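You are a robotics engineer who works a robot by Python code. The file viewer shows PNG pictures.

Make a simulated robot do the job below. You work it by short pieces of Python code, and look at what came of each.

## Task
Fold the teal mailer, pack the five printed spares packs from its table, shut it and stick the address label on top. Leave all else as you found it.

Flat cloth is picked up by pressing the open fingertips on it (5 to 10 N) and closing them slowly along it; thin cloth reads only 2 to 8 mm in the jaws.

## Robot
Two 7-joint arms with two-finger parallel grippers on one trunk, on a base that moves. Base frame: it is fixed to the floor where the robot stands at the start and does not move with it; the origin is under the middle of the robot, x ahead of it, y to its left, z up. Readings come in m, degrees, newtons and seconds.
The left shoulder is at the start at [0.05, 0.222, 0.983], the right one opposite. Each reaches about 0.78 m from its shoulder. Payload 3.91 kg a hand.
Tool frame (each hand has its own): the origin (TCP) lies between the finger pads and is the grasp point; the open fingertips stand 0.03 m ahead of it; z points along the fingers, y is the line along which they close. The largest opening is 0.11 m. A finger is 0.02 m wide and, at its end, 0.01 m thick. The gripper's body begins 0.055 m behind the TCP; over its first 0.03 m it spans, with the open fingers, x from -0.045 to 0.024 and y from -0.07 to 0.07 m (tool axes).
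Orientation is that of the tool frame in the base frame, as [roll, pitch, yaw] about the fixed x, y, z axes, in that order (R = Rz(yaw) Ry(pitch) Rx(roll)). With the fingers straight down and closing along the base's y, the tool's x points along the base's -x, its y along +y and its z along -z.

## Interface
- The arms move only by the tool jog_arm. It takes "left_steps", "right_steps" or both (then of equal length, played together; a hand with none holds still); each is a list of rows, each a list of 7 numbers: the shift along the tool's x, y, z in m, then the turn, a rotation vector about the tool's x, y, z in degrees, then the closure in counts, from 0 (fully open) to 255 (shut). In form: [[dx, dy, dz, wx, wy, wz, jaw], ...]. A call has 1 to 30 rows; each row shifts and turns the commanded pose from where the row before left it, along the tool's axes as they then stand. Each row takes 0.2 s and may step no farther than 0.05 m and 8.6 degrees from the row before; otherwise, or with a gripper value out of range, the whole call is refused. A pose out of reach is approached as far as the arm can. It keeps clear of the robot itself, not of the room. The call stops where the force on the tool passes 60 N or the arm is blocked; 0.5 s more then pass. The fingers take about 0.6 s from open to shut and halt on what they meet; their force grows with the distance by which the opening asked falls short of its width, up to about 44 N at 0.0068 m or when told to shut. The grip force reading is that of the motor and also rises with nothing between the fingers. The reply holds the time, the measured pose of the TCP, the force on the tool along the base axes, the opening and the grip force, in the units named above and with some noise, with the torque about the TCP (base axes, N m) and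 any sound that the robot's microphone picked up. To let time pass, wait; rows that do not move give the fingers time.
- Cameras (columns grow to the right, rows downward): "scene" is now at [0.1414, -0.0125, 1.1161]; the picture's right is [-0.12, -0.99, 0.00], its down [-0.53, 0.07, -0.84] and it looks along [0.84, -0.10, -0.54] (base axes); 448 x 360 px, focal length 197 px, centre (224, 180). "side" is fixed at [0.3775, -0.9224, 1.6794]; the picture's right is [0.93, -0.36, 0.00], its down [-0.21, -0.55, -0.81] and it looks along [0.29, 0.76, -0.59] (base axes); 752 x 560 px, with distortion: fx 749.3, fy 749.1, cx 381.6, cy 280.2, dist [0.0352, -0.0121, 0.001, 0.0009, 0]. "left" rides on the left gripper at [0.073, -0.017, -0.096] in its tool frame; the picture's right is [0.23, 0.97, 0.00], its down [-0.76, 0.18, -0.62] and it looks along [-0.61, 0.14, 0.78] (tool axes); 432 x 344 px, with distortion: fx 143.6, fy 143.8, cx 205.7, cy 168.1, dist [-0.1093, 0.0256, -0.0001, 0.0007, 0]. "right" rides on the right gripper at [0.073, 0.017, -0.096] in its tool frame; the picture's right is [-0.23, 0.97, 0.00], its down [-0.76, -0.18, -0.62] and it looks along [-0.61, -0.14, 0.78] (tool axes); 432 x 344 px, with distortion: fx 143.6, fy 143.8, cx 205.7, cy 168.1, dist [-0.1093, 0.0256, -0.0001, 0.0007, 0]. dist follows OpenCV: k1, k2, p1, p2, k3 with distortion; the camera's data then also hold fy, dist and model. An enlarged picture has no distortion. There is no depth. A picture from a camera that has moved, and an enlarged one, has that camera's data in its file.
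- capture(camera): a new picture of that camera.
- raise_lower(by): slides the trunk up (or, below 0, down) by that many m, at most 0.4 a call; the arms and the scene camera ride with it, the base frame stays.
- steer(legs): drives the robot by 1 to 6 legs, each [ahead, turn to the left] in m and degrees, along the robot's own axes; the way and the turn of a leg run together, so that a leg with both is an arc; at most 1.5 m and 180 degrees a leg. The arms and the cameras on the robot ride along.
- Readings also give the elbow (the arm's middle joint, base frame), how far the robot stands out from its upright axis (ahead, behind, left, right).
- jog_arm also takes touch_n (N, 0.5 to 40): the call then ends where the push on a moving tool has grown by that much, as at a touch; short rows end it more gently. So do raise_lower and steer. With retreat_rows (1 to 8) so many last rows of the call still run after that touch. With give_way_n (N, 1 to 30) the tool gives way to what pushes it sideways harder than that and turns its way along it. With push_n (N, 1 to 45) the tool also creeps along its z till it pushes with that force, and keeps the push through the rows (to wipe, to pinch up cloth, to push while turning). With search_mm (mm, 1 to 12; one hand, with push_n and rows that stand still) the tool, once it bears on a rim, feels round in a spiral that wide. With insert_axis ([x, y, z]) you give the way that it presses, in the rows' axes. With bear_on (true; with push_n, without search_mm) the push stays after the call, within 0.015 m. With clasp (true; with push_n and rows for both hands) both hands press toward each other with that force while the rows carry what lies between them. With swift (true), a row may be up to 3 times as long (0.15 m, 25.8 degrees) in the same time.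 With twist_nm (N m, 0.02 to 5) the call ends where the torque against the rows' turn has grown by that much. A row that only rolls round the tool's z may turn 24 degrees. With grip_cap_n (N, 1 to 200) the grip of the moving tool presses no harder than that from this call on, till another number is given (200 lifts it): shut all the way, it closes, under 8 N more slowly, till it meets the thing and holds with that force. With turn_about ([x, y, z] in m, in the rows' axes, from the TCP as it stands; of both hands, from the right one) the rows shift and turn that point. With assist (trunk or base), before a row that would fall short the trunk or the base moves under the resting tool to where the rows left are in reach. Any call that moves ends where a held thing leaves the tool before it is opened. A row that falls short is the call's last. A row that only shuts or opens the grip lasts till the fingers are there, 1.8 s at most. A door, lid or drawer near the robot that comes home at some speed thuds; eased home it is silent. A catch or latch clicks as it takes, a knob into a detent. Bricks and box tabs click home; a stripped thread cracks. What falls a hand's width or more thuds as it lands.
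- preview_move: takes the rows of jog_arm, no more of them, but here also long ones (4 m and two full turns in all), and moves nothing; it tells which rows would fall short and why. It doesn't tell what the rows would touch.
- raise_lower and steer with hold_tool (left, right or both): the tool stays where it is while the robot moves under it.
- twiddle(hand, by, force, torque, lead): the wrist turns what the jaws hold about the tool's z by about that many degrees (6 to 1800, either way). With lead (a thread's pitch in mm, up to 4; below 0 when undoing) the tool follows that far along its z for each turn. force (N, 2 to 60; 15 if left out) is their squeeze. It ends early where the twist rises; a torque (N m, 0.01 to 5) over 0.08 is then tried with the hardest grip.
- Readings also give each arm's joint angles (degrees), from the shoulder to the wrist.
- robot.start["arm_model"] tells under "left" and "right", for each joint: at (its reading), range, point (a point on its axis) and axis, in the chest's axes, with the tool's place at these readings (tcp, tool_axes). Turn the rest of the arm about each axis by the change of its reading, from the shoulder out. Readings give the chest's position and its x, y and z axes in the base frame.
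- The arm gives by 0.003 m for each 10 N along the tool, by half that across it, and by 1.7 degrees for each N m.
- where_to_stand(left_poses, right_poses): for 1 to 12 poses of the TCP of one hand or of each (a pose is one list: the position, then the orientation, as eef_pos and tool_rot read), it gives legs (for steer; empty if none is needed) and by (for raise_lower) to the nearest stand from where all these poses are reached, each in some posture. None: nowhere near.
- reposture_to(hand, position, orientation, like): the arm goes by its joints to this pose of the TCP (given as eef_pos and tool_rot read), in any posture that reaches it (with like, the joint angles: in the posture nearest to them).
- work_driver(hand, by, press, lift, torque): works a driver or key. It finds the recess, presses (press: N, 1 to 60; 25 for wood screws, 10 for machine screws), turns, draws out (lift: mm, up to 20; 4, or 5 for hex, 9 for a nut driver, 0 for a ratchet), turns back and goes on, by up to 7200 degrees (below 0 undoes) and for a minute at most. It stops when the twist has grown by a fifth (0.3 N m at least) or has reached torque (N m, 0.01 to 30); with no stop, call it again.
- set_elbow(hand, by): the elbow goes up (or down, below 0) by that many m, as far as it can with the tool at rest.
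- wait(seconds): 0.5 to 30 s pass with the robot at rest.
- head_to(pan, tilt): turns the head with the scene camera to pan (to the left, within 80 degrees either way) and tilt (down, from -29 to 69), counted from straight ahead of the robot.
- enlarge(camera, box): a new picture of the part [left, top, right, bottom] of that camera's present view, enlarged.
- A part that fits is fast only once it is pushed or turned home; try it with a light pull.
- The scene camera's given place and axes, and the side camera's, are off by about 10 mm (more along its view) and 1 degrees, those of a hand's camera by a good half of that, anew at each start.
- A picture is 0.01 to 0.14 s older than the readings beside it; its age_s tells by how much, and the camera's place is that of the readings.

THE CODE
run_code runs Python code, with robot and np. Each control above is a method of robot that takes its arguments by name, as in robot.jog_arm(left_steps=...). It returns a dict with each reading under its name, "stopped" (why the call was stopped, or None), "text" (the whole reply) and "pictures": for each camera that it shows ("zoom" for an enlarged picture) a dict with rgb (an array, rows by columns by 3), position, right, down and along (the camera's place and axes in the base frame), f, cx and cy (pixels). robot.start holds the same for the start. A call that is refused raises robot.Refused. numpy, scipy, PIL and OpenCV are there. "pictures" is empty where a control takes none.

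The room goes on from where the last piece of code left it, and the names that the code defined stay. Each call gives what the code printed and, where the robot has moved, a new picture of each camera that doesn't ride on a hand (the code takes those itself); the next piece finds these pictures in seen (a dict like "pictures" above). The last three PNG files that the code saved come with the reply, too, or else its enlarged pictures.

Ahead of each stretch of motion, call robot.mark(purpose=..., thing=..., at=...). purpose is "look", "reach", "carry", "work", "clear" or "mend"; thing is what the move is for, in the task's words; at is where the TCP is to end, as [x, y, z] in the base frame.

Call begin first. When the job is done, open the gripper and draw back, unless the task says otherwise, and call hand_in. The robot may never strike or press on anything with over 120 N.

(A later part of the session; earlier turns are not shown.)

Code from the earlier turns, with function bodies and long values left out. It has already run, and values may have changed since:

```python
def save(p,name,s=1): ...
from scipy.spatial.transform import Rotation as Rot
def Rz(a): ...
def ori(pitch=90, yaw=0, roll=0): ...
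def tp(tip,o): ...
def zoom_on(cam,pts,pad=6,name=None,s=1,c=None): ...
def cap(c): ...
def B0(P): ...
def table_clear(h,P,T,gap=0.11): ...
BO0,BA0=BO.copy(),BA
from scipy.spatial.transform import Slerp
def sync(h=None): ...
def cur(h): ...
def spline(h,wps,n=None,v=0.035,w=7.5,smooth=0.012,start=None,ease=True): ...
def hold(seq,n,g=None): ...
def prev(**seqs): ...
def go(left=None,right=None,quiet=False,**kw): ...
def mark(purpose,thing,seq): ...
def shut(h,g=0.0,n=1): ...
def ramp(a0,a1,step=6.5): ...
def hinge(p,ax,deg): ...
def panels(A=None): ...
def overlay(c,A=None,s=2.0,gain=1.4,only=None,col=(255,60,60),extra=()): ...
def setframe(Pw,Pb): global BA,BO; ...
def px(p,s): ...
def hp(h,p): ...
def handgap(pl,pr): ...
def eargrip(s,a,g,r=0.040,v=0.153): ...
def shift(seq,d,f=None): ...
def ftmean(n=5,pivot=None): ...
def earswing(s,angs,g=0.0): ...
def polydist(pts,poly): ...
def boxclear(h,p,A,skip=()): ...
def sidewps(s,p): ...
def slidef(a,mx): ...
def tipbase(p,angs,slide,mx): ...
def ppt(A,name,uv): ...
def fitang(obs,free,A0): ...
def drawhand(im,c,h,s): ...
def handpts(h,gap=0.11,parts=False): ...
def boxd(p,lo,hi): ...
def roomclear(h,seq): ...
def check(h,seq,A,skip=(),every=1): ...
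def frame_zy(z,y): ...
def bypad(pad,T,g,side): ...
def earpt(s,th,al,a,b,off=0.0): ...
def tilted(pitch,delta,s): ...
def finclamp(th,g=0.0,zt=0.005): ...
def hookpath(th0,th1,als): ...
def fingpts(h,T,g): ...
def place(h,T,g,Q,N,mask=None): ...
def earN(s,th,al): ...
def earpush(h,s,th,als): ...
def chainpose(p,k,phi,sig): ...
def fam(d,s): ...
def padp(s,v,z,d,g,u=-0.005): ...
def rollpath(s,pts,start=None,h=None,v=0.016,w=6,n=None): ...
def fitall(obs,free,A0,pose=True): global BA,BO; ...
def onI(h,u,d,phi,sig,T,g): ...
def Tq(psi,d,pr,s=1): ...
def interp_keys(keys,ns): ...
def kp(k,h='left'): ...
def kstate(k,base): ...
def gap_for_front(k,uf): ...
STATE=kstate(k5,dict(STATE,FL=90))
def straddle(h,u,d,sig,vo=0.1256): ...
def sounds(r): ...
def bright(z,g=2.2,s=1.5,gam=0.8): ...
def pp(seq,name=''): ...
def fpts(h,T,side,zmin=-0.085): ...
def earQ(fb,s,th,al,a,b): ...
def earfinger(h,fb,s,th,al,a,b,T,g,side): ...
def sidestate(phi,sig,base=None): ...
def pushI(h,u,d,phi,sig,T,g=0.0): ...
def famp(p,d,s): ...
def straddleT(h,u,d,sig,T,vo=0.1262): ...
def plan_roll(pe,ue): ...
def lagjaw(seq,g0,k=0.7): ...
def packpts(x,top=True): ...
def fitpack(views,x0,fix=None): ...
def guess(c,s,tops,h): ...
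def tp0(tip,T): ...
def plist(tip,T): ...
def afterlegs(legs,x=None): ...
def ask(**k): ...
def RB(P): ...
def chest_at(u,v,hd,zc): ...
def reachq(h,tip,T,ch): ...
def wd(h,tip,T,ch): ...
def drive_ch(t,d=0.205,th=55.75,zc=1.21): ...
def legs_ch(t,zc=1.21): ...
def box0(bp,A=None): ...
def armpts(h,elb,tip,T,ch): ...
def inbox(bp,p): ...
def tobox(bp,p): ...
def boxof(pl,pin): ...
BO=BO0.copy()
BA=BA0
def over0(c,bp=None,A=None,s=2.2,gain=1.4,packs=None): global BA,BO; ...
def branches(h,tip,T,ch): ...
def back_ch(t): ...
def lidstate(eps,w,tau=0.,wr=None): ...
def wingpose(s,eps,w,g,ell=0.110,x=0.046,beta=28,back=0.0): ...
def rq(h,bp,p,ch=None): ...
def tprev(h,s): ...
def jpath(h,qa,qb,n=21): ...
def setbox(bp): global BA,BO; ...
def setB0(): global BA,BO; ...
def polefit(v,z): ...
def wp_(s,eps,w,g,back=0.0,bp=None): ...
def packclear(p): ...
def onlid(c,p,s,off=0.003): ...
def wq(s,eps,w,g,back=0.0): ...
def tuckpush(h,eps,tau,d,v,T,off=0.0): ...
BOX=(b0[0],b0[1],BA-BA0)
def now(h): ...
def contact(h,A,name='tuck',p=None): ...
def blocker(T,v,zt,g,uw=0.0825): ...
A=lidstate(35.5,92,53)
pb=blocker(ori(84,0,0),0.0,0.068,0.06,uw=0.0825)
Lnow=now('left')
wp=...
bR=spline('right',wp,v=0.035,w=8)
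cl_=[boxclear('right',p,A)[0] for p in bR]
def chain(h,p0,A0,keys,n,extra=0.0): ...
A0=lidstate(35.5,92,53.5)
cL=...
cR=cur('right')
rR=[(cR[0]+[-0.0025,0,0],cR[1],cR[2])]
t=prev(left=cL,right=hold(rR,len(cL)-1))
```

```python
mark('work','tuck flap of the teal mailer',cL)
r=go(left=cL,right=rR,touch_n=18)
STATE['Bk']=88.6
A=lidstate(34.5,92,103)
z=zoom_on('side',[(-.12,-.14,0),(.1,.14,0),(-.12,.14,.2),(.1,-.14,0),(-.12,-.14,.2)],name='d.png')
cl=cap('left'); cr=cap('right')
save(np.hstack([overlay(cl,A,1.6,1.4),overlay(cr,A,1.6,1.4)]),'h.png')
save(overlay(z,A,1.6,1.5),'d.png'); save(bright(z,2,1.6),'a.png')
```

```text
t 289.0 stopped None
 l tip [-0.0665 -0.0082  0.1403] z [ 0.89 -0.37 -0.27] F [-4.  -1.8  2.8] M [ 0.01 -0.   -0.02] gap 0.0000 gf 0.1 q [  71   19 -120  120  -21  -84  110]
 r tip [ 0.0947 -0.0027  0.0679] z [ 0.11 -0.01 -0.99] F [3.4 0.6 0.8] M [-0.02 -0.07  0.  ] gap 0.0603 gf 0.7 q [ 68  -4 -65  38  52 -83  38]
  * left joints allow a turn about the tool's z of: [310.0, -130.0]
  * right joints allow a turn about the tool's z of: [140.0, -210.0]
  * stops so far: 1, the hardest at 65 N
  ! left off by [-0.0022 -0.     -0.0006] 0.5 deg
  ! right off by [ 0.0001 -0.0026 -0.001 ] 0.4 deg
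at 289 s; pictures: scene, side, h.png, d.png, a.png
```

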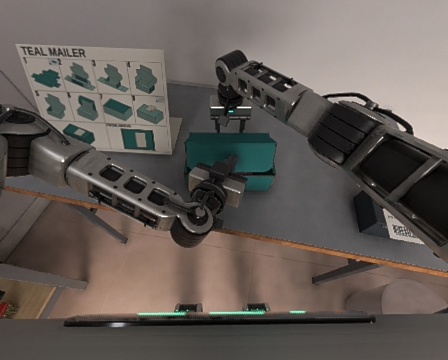

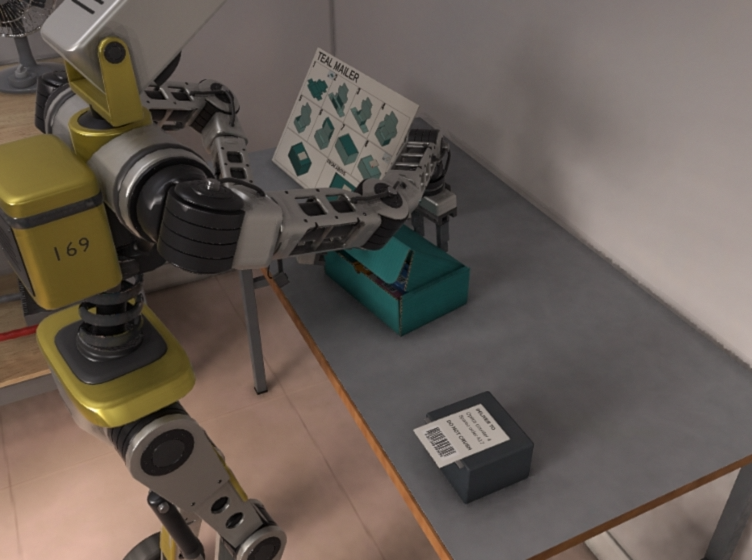

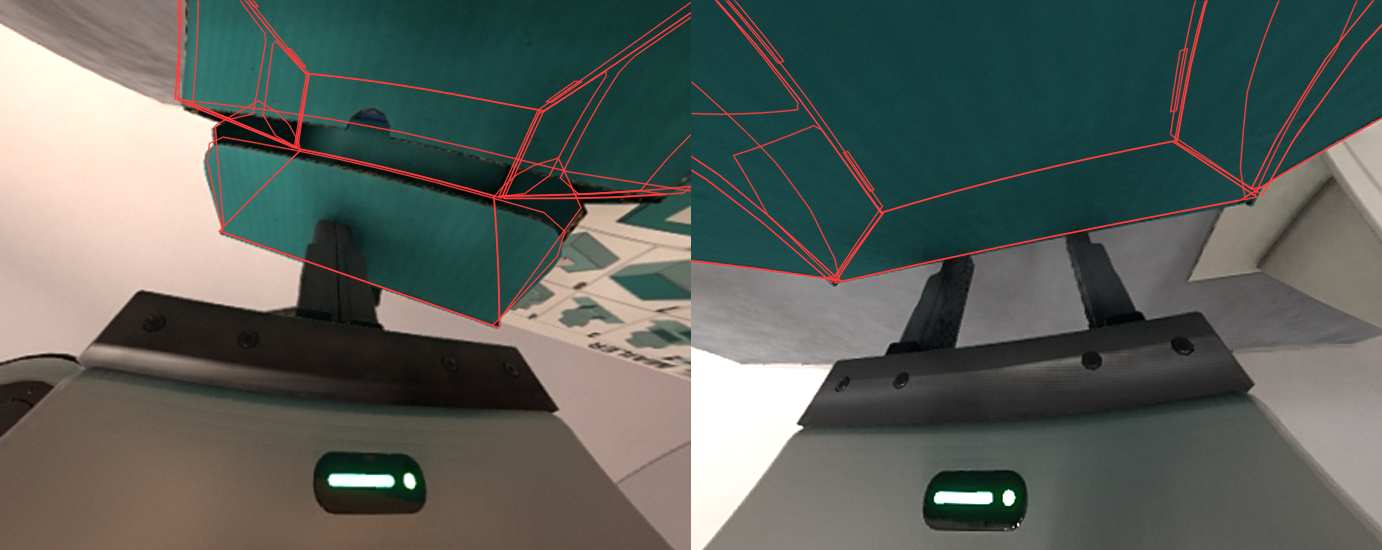

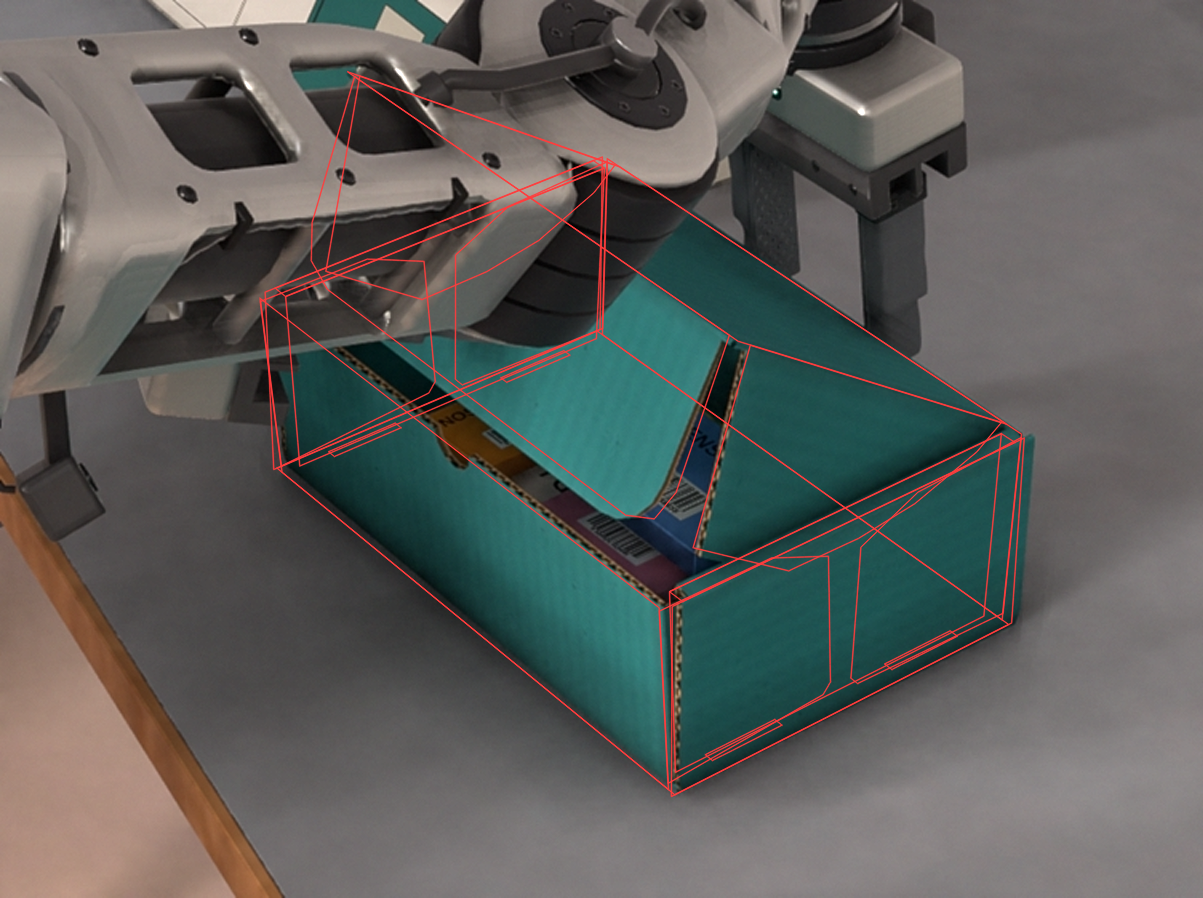

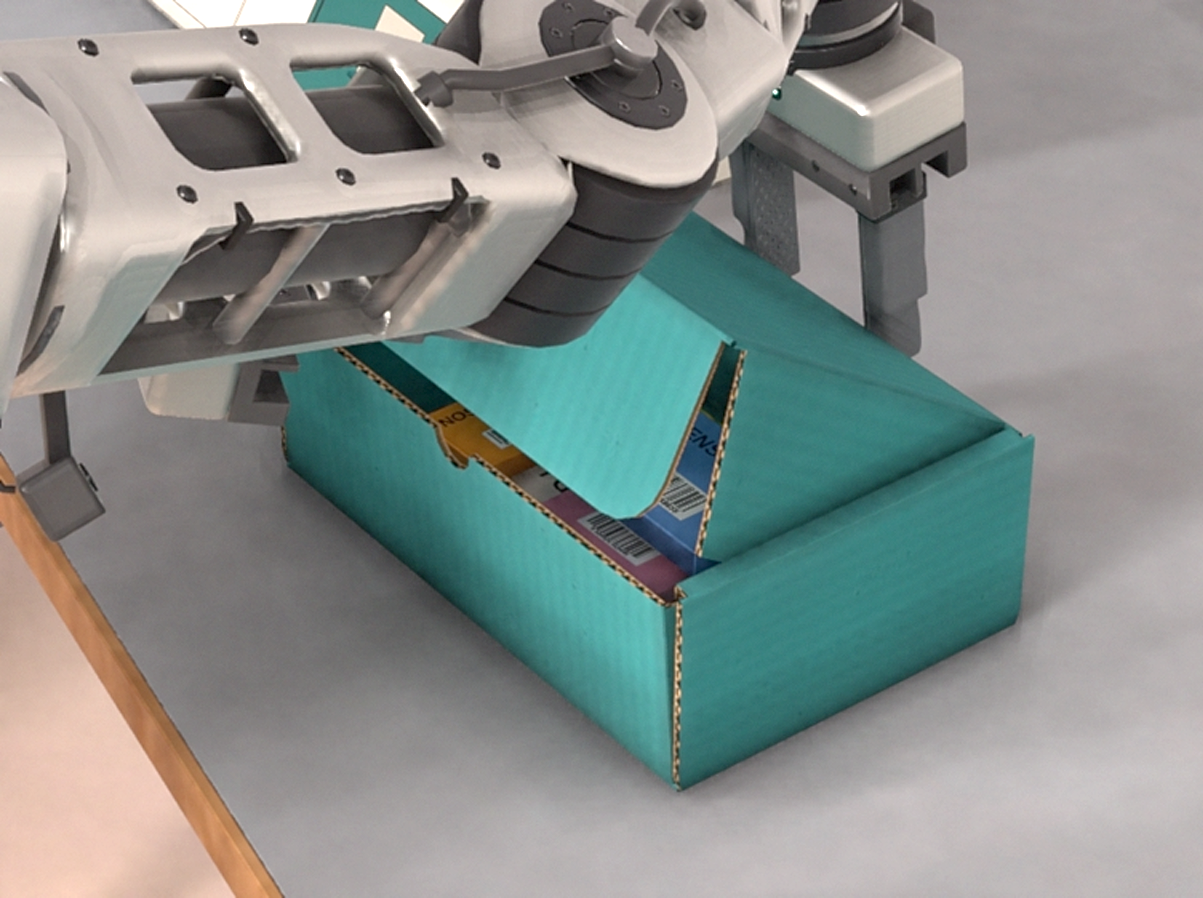

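```python
obs=[(z,1.6,'OR',(-.0805,-.1235),(677,788)),(z,1.6,'OR',(-.0805,-.2062),(679,596)),(z,1.6,'OR',(.0805,-.2062),(1030,436)),(z,1.6,'OR',(.0805,-.1235),(1016,619)),(z,1.6,'F',(-.162,-.12),(667,603)),
(z,1.6,'F',(-.079,.12),(289,463)),(z,1.6,'lid',(.3165,-.112),(735,345)),(z,1.6,'tuck',(.3935,-.089),(622,516)),(z,1.6,'F',(-.162,0.0),(455,444)),
(cl,1.6,'lid',(.3165,-.112),(221,233)),(cl,1.6,'lid',(.3165,.112),(498,326)),(cl,1.6,'F',(-.162,-.12),(186,107)),(cl,1.6,'F',(-.162,0.0),(368,134)),
(cr,1.6,'Bk',(.162,.12),(1251-691,203)),(cr,1.6,'Bk',(.162,-.12),(836-691,284))]
BOprev=(BO.copy(),BA)
A1=fitall(obs,['F','Bk','lid','tuck','OR'],lidstate(34.5,92,98))
print('eps',180-A1['Bk']-A1['lid'], 'shift',(Rz(-BOprev[1])@(BO-BOprev[0])).round(4),BA-BOprev[1])
print('edge',ppt(A1,'tuck',(0.3935,0)).round(4),'wall',ppt(A1,'F',(-.162,0)).round(4),contact('left',A1))
save(overlay(z,A1,1.6,1.5),'d.png'); save(overlay(cl,A1,3,1.8,only=('tuck','F','lid')),'h.png')
b0=B0(BO); BOX=(b0[0],b0[1],BA-BA0); print(BOX)
```

```text
{'F': 86.5, 'Bk': 90.2, 'lid': 56.0, 'tuck': 101.6, 'OR': 91.2} frame [0.1002 0.0679 0.    ] 9.2 res 4.2
eps 33.8 shift [0.0045 0.0007 0.    ] -0.43060126987834835
edge [-0.0788  0.      0.0992] wall [-0.0841  0.      0.0843] [ 0.3609  0.0008 -0.002 ]
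(np.float64(0.10020069901023987), np.float64(0.06789413658150466), np.float64(9.197532301970359))
at 289 s; pictures: d.png, h.png
```

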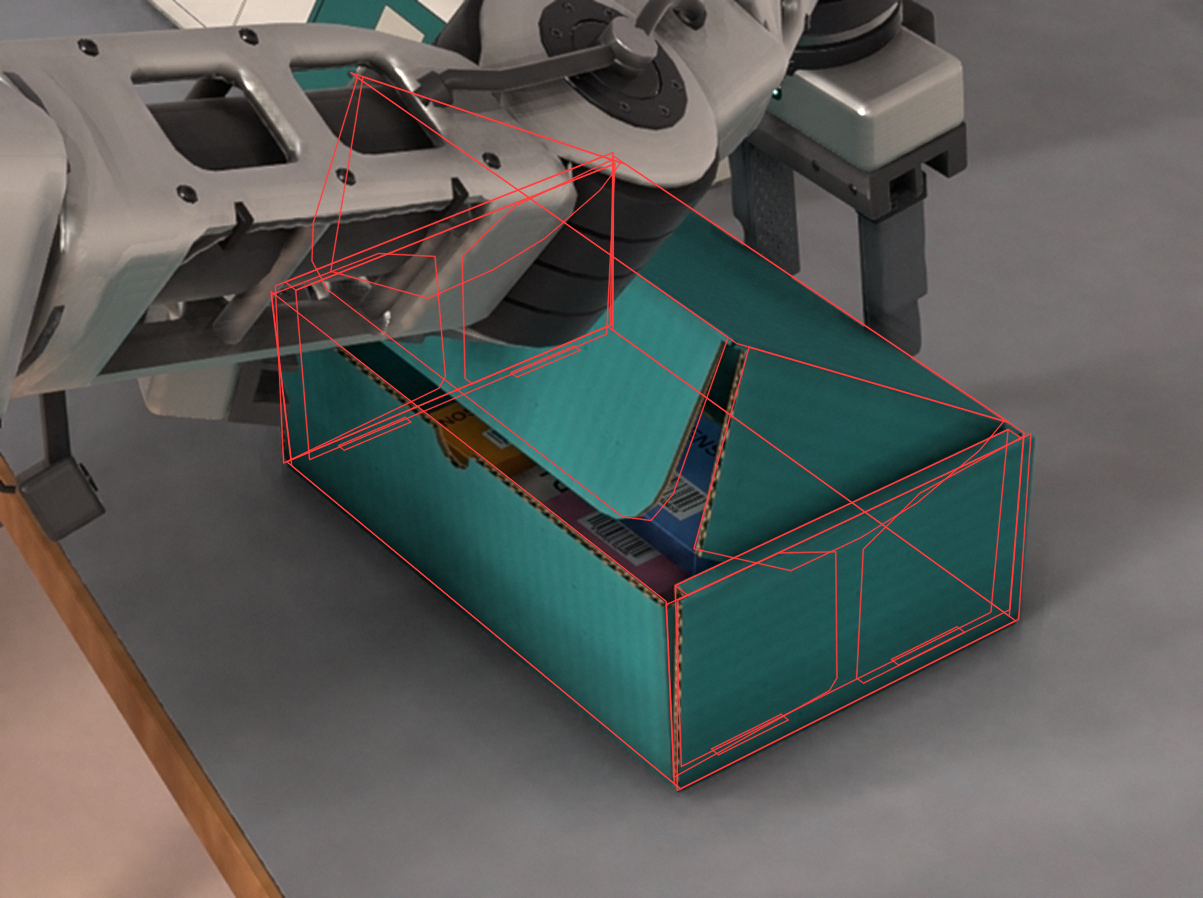

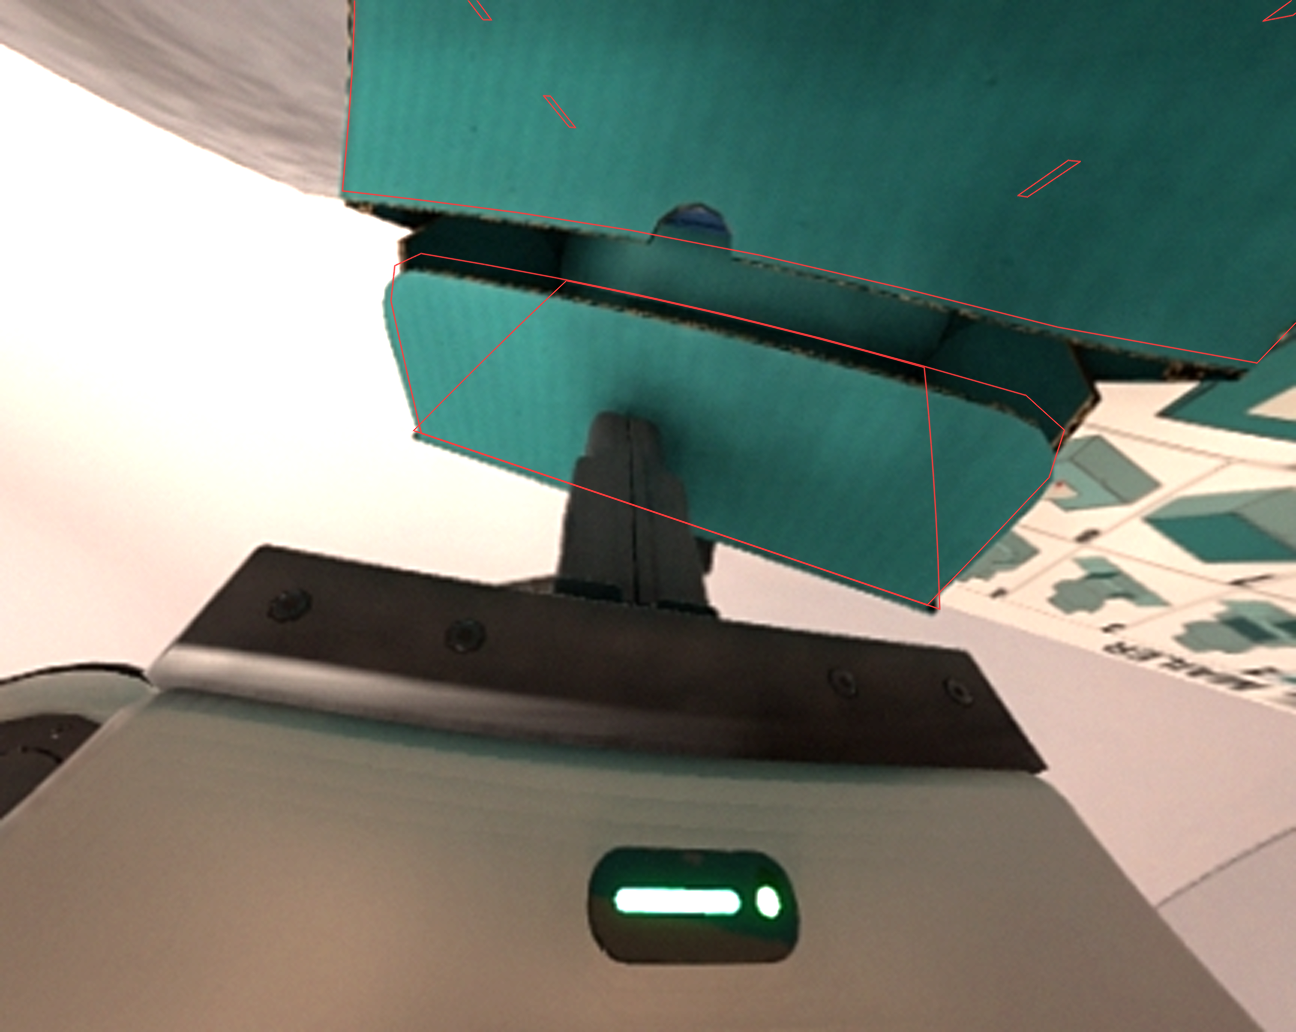

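```python
STATE.update(F=86.5,Bk=90.2,OR=91)
A0=lidstate(33.8,92,99.5); print(contact('left',A0))
cN=now('left'); dC=cur('left')[0]-cN[0]; print(dC)
cL=chain('left',cN,A0,[(32,105,90.2,ori(14,-22,0)),(26,104.5,90.2,ori(11,-21,0)),(20.5,101,90.2,ori(9,-20,0))],7)
cL=[(p[0]+dC,p[1],p[2]) for p in cL]
t=prev(left=cL)
if 'every row' in t:
    mark('work','tuck flap into the teal mailer',cL)
    r=go(left=cL,touch_n=7)
    A=lidstate(20.5,92,101)
    z=zoom_on('side',[(-.12,-.14,0),(.1,.14,0),(-.12,.14,.2),(.1,-.14,0),(-.12,-.14,.2)],name='d.png')
    cl=cap('left'); cr=cap('right')
    save(np.hstack([overlay(cl,A,1.6,1.4,only=('tuck','F','lid')),overlay(cr,A,1.6,1.4,only=('tuck','F','lid'))]),'h.png')
    save(overlay(z,A,1.6,1.5),'d.png'); save(bright(z,2,1.6),'a.png')
```

```text
[ 0.361   0.0008 -0.0004]
[0.0023 0.0003 0.0005]
33.0 101.9 d 0.0445 tip [-0.07   -0.0094  0.1375] edge [-0.0786  0.0969] (0.0236, 'fing', 'lid') 0.073
32.3 104.2 d 0.0445 tip [-0.069  -0.0094  0.1349] edge [-0.0758  0.0937] (0.0233, 'fing', 'lid') 0.069
30.3 104.9 d 0.0445 tip [-0.07   -0.0093  0.1297] edge [-0.0752  0.0882] (0.0231, 'fing', 'lid') 0.061
27.7 104.6 d 0.0445 tip [-0.0717 -0.0092  0.1232] edge [-0.0755  0.0813] (0.023, 'fing', 'lid') 0.052
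25.2 104.0 d 0.0445 tip [-0.0734 -0.0092  0.1168] edge [-0.076   0.0748] (0.0218, 'fing', 'F') 0.043
22.9 102.5 d 0.0445 tip [-0.0754 -0.0091  0.1109] edge [-0.0775  0.0688] (0.0156, 'fing', 'F') 0.035
20.5 101.0 d 0.0445 tip [-0.0772 -0.0091  0.1049] edge [-0.0787  0.0627] (0.0093, 'fing', 'F') 0.027
preview: every row is in reach
t 291.2 stopped None
 l tip [-0.0761 -0.0081  0.1066] z [ 0.93 -0.34 -0.15] F [-4.2  0.7  2.5] M [-0.01 -0.09  0.01] gap 0.0000 gf 0.1 q [  64   16 -125  110  -34  -88  115]
 r tip [ 0.0902 -0.0027  0.0679] z [ 0.11 -0.01 -0.99] F [ 4.3 -0.2 -0.4] M [-0.01 -0.06  0.  ] gap 0.0603 gf 0.2 q [ 68  -4 -65  38  52 -83  38]
  * left joints allow a turn about the tool's z of: [310.0, -100.0]
  * stops so far: 1, the hardest at 65 N
  ! left off by [-0.0012  0.0009  0.0012] 0.3 deg
at 291 s; pictures: scene, side, h.png, d.png, a.png
```

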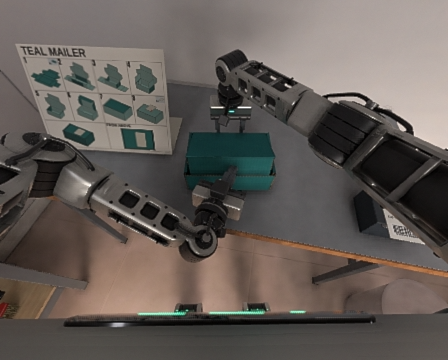

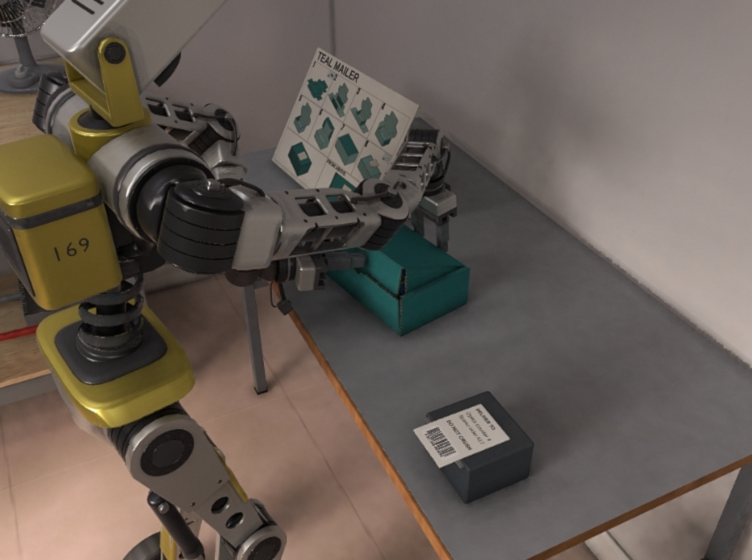

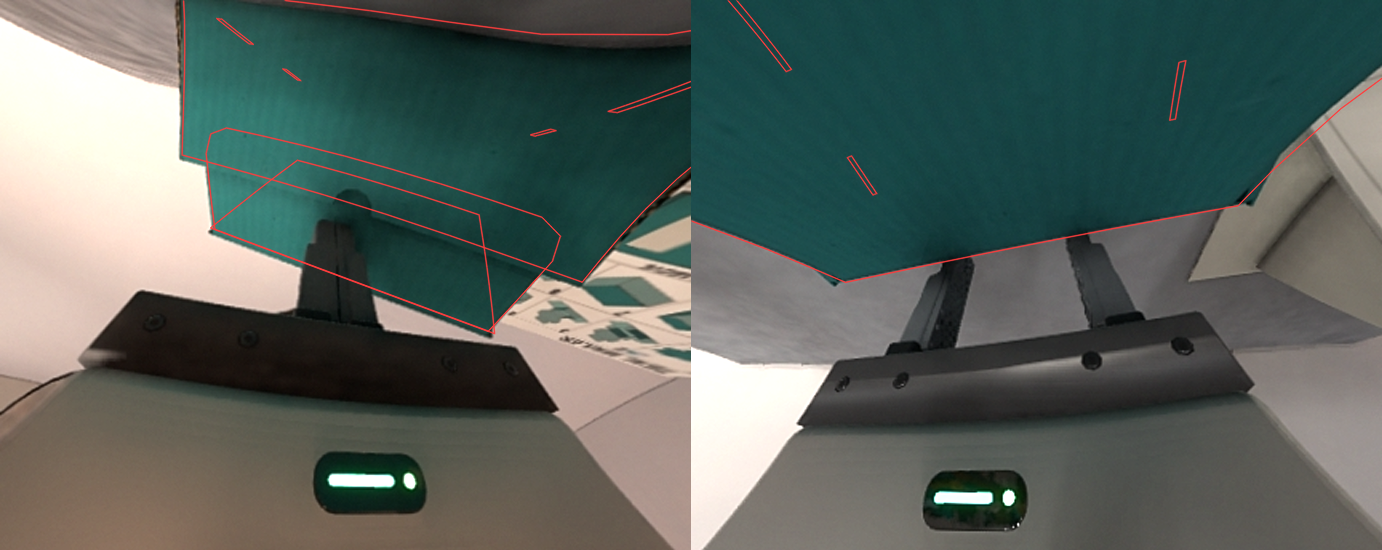

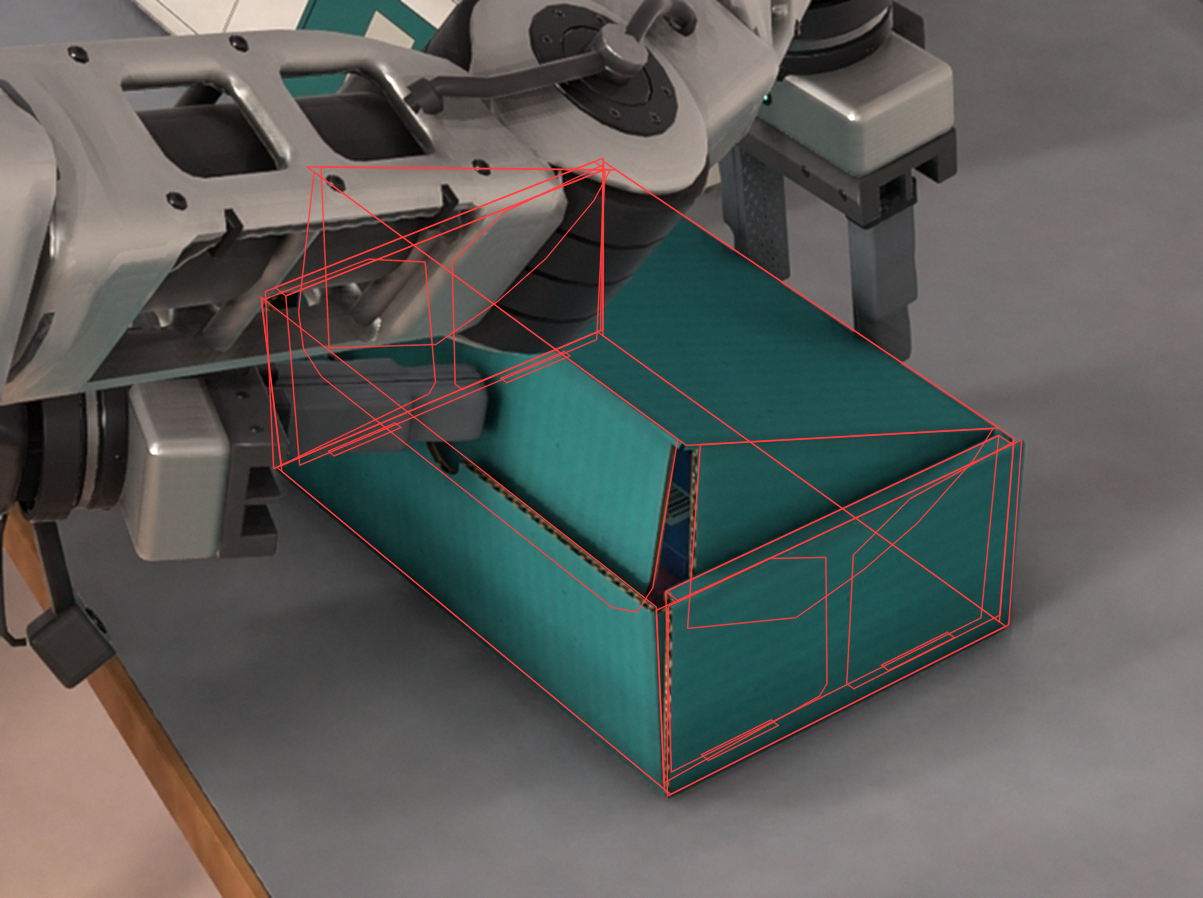

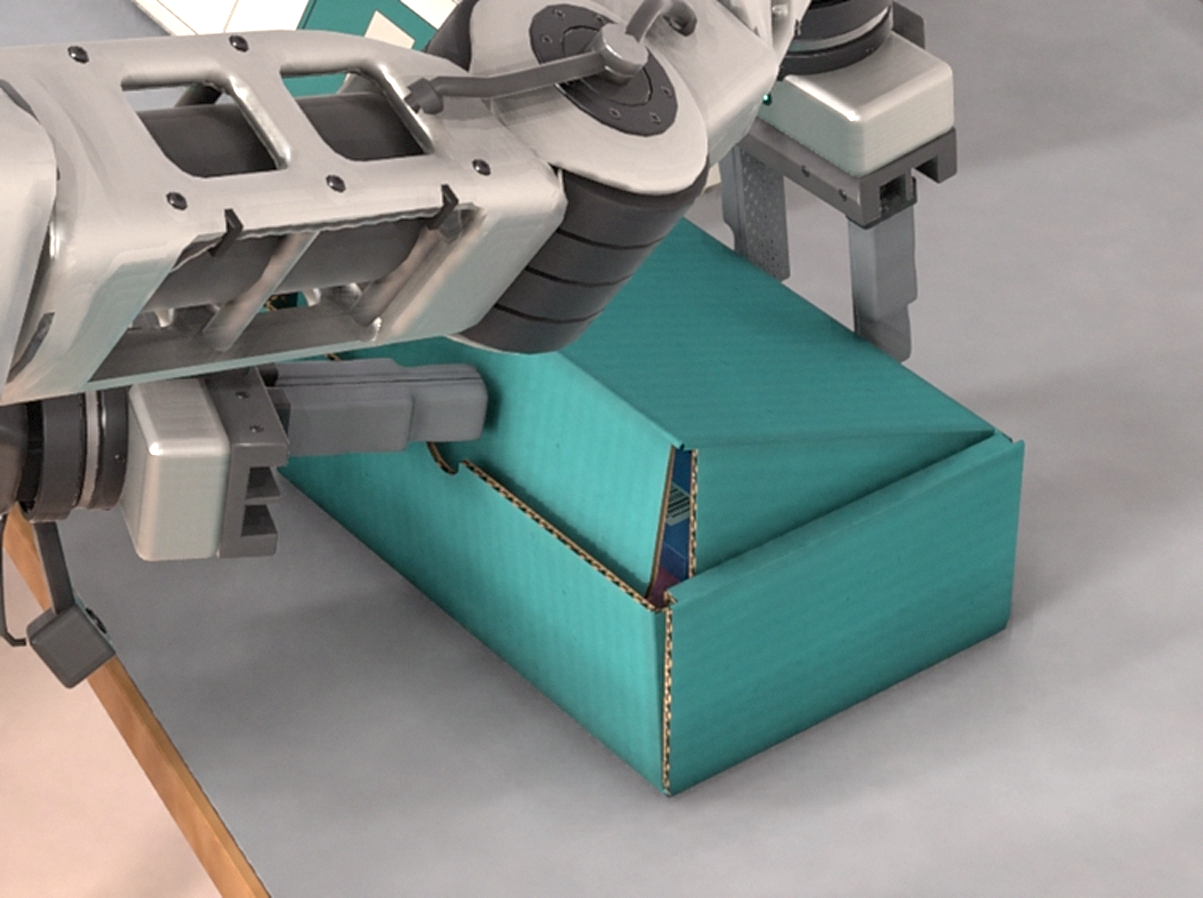

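```python
A=lidstate(21,92,99); Ahi=lidstate(26,92,98)
c0=cur('left')
Tp=ori(50,-25,0)
wp=[((-0.088,-0.007,0.108),ori(11,-20,0),0.0),((-0.092,-0.004,0.158),ori(32,-23,0),None),((-0.052,-0.004,0.158),Tp,None)]
sL=spline('left',wp,v=0.025,w=8,smooth=0.006)
Rn=now('right')
for p in sL: print(p[0].round(3),boxclear('left',p,A),boxclear('left',p,Ahi)[0],round(handgap(p,Rn),3))
t=prev(left=sL)
if 'every row' in t and min(handgap(p,Rn) for p in sL)>0.02:
    mark('reach','lid of the teal mailer',sL)
    r=go(left=sL)
    z=zoom_on('side',[(-.12,-.14,0),(.1,.14,0),(-.12,.14,.2),(.1,-.14,0),(-.12,-.14,.2)],name='d.png')
    cl=cap('left'); cr=cap('right')
    save(np.hstack([overlay(cl,A,1.6,1.4,only=('tuck','F','lid')),overlay(cr,A,1.6,1.4,only=('tuck','F','lid'))]),'h.png')
    save(overlay(z,A,1.6,1.5),'d.png')
```

```text
[-0.085 -0.007  0.108] (0.0069, 'fing', 'tuck') 0.0036 0.08
[-0.089 -0.006  0.124] (0.014, 'fing', 'tuck') 0.0136 0.074
[-0.091 -0.005  0.141] (0.0185, 'fing', 'lid') 0.0195 0.067
[-0.09  -0.004  0.156] (0.0247, 'fing', 'tuck') 0.0231 0.063
[-0.076 -0.004  0.158] (0.0146, 'fing', 'lid') 0.0115 0.048
[-0.06  -0.004  0.158] (0.0097, 'fing', 'lid') 0.0002 0.031
[-0.052 -0.004  0.158] (0.0104, 'fing', 'lid') -0.0015 0.023
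preview: every row is in reach
t 293.2 stopped None
 l tip [-0.0537 -0.0043  0.1578] z [ 0.58 -0.27 -0.77] F [-0.8 -0.7  0.6] M [ 0.04  0.01 -0.01] gap 0.0000 gf 0.0 q [  87   22 -105  117   39  -68   84]
 r tip [ 0.0899 -0.0024  0.0674] z [ 0.11 -0.01 -0.99] F [0.7 0.8 0.2] M [0.   0.01 0.02] gap 0.0603 gf 0.1 q [ 68  -4 -65  38  52 -83  38]
  * left joints allow a turn about the tool's z of: [310.0, -160.0]
  * stops so far: 1, the hardest at 65 N
  ! left off by [-0.0017 -0.0002 -0.0002] 0.2 deg
at 293 s; pictures: scene, side, h.png, d.png
```

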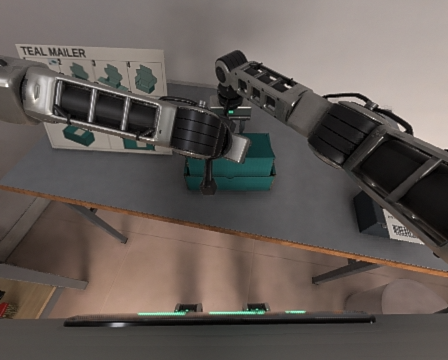

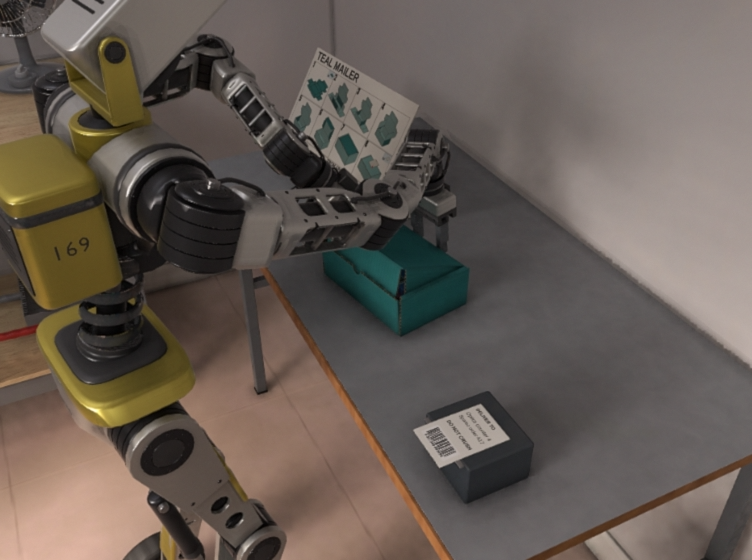

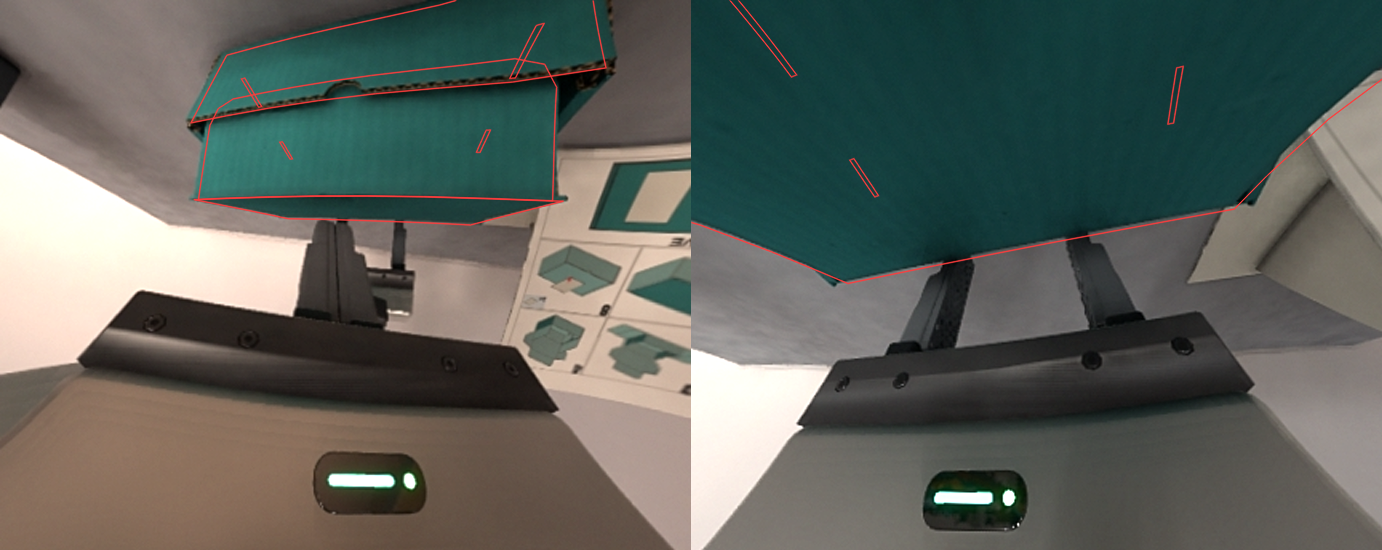

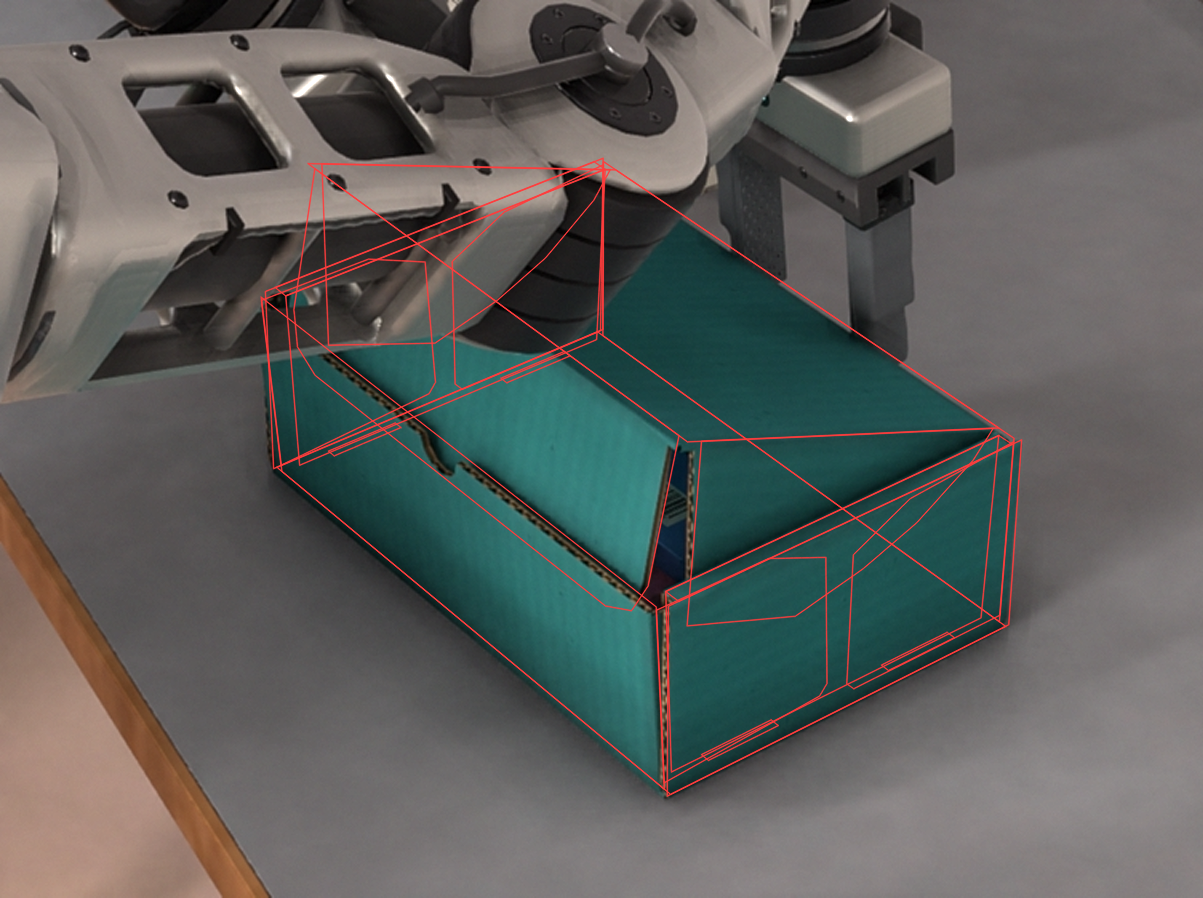

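```python
sync('left')
def lidpush(h,eps,ell,v,T,du=-0.002):
    M=panels(lidstate(eps,92,95))['_lid']; Q=M[:3,:3]@np.array([0.162+ell,v,0.0])+M[:3,3]; N=-M[:3,2]
    f=np.r_[fpts(h,T,1,-0.025),fpts(h,T,-1,-0.025)]; i=(f@N).argmin(); return (Q-f[i]+[du,0,0],T,0.0)
pp=[lidpush('left',e,0.137,0.0,Tp) for e in (21,18,14,10,6,3,1,0,-0.8)]
for p in pp: print(p[0].round(4))
t=prev(left=pp)
mark('work','lid of the teal mailer',pp)
r=go(left=pp,touch_n=9)
A=lidstate(0,92,90)
z=zoom_on('side',[(-.12,-.14,0),(.1,.14,0),(-.12,.14,.12),(.1,-.14,0),(-.12,-.14,.12)],name='d.png')
cl=cap('left'); cr=cap('right')
save(np.hstack([overlay(cl,A,1.6,1.4,only=('tuck','F','lid')),overlay(cr,A,1.6,1.4,only=('tuck','F','lid'))]),'h.png')
save(overlay(z,A,1.6,1.5),'d.png'); save(bright(z,2,1.6),'a.png')
```

```text
[-0.0395  0.0058  0.1414]
[-0.042   0.0058  0.1347]
[-0.0447  0.0058  0.1255]
[-0.0468  0.0058  0.1162]
[-0.0482  0.0058  0.1067]
[-0.0489  0.0058  0.0996]
[-0.0491  0.0058  0.0948]
[-0.0491  0.0058  0.0924]
[-0.0576 -0.0123  0.0905]
preview: every row is in reach
t 297.4 stopped None
 l tip [-0.0564 -0.0113  0.091 ] z [ 0.58 -0.27 -0.77] F [-0.6 -0.6  0.6] M [-0.02 -0.04  0.03] gap 0.0000 gf 0.0 q [  78   19 -109  111   29  -66   87]
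 r tip [ 0.0899 -0.0025  0.0675] z [ 0.11 -0.01 -0.99] F [-0.4 -0.4  0.8] M [-0.01  0.01  0.02] gap 0.0603 gf 0.1 q [ 68  -3 -67  38  54 -83  39]
  * left joints allow a turn about the tool's z of: [310.0, -150.0]
  * stops so far: 1, the hardest at 65 N
  ! left off by [0.0012 0.001  0.0005] 0.1 deg
at 297 s; pictures: scene, side, h.png, d.png, a.png
```

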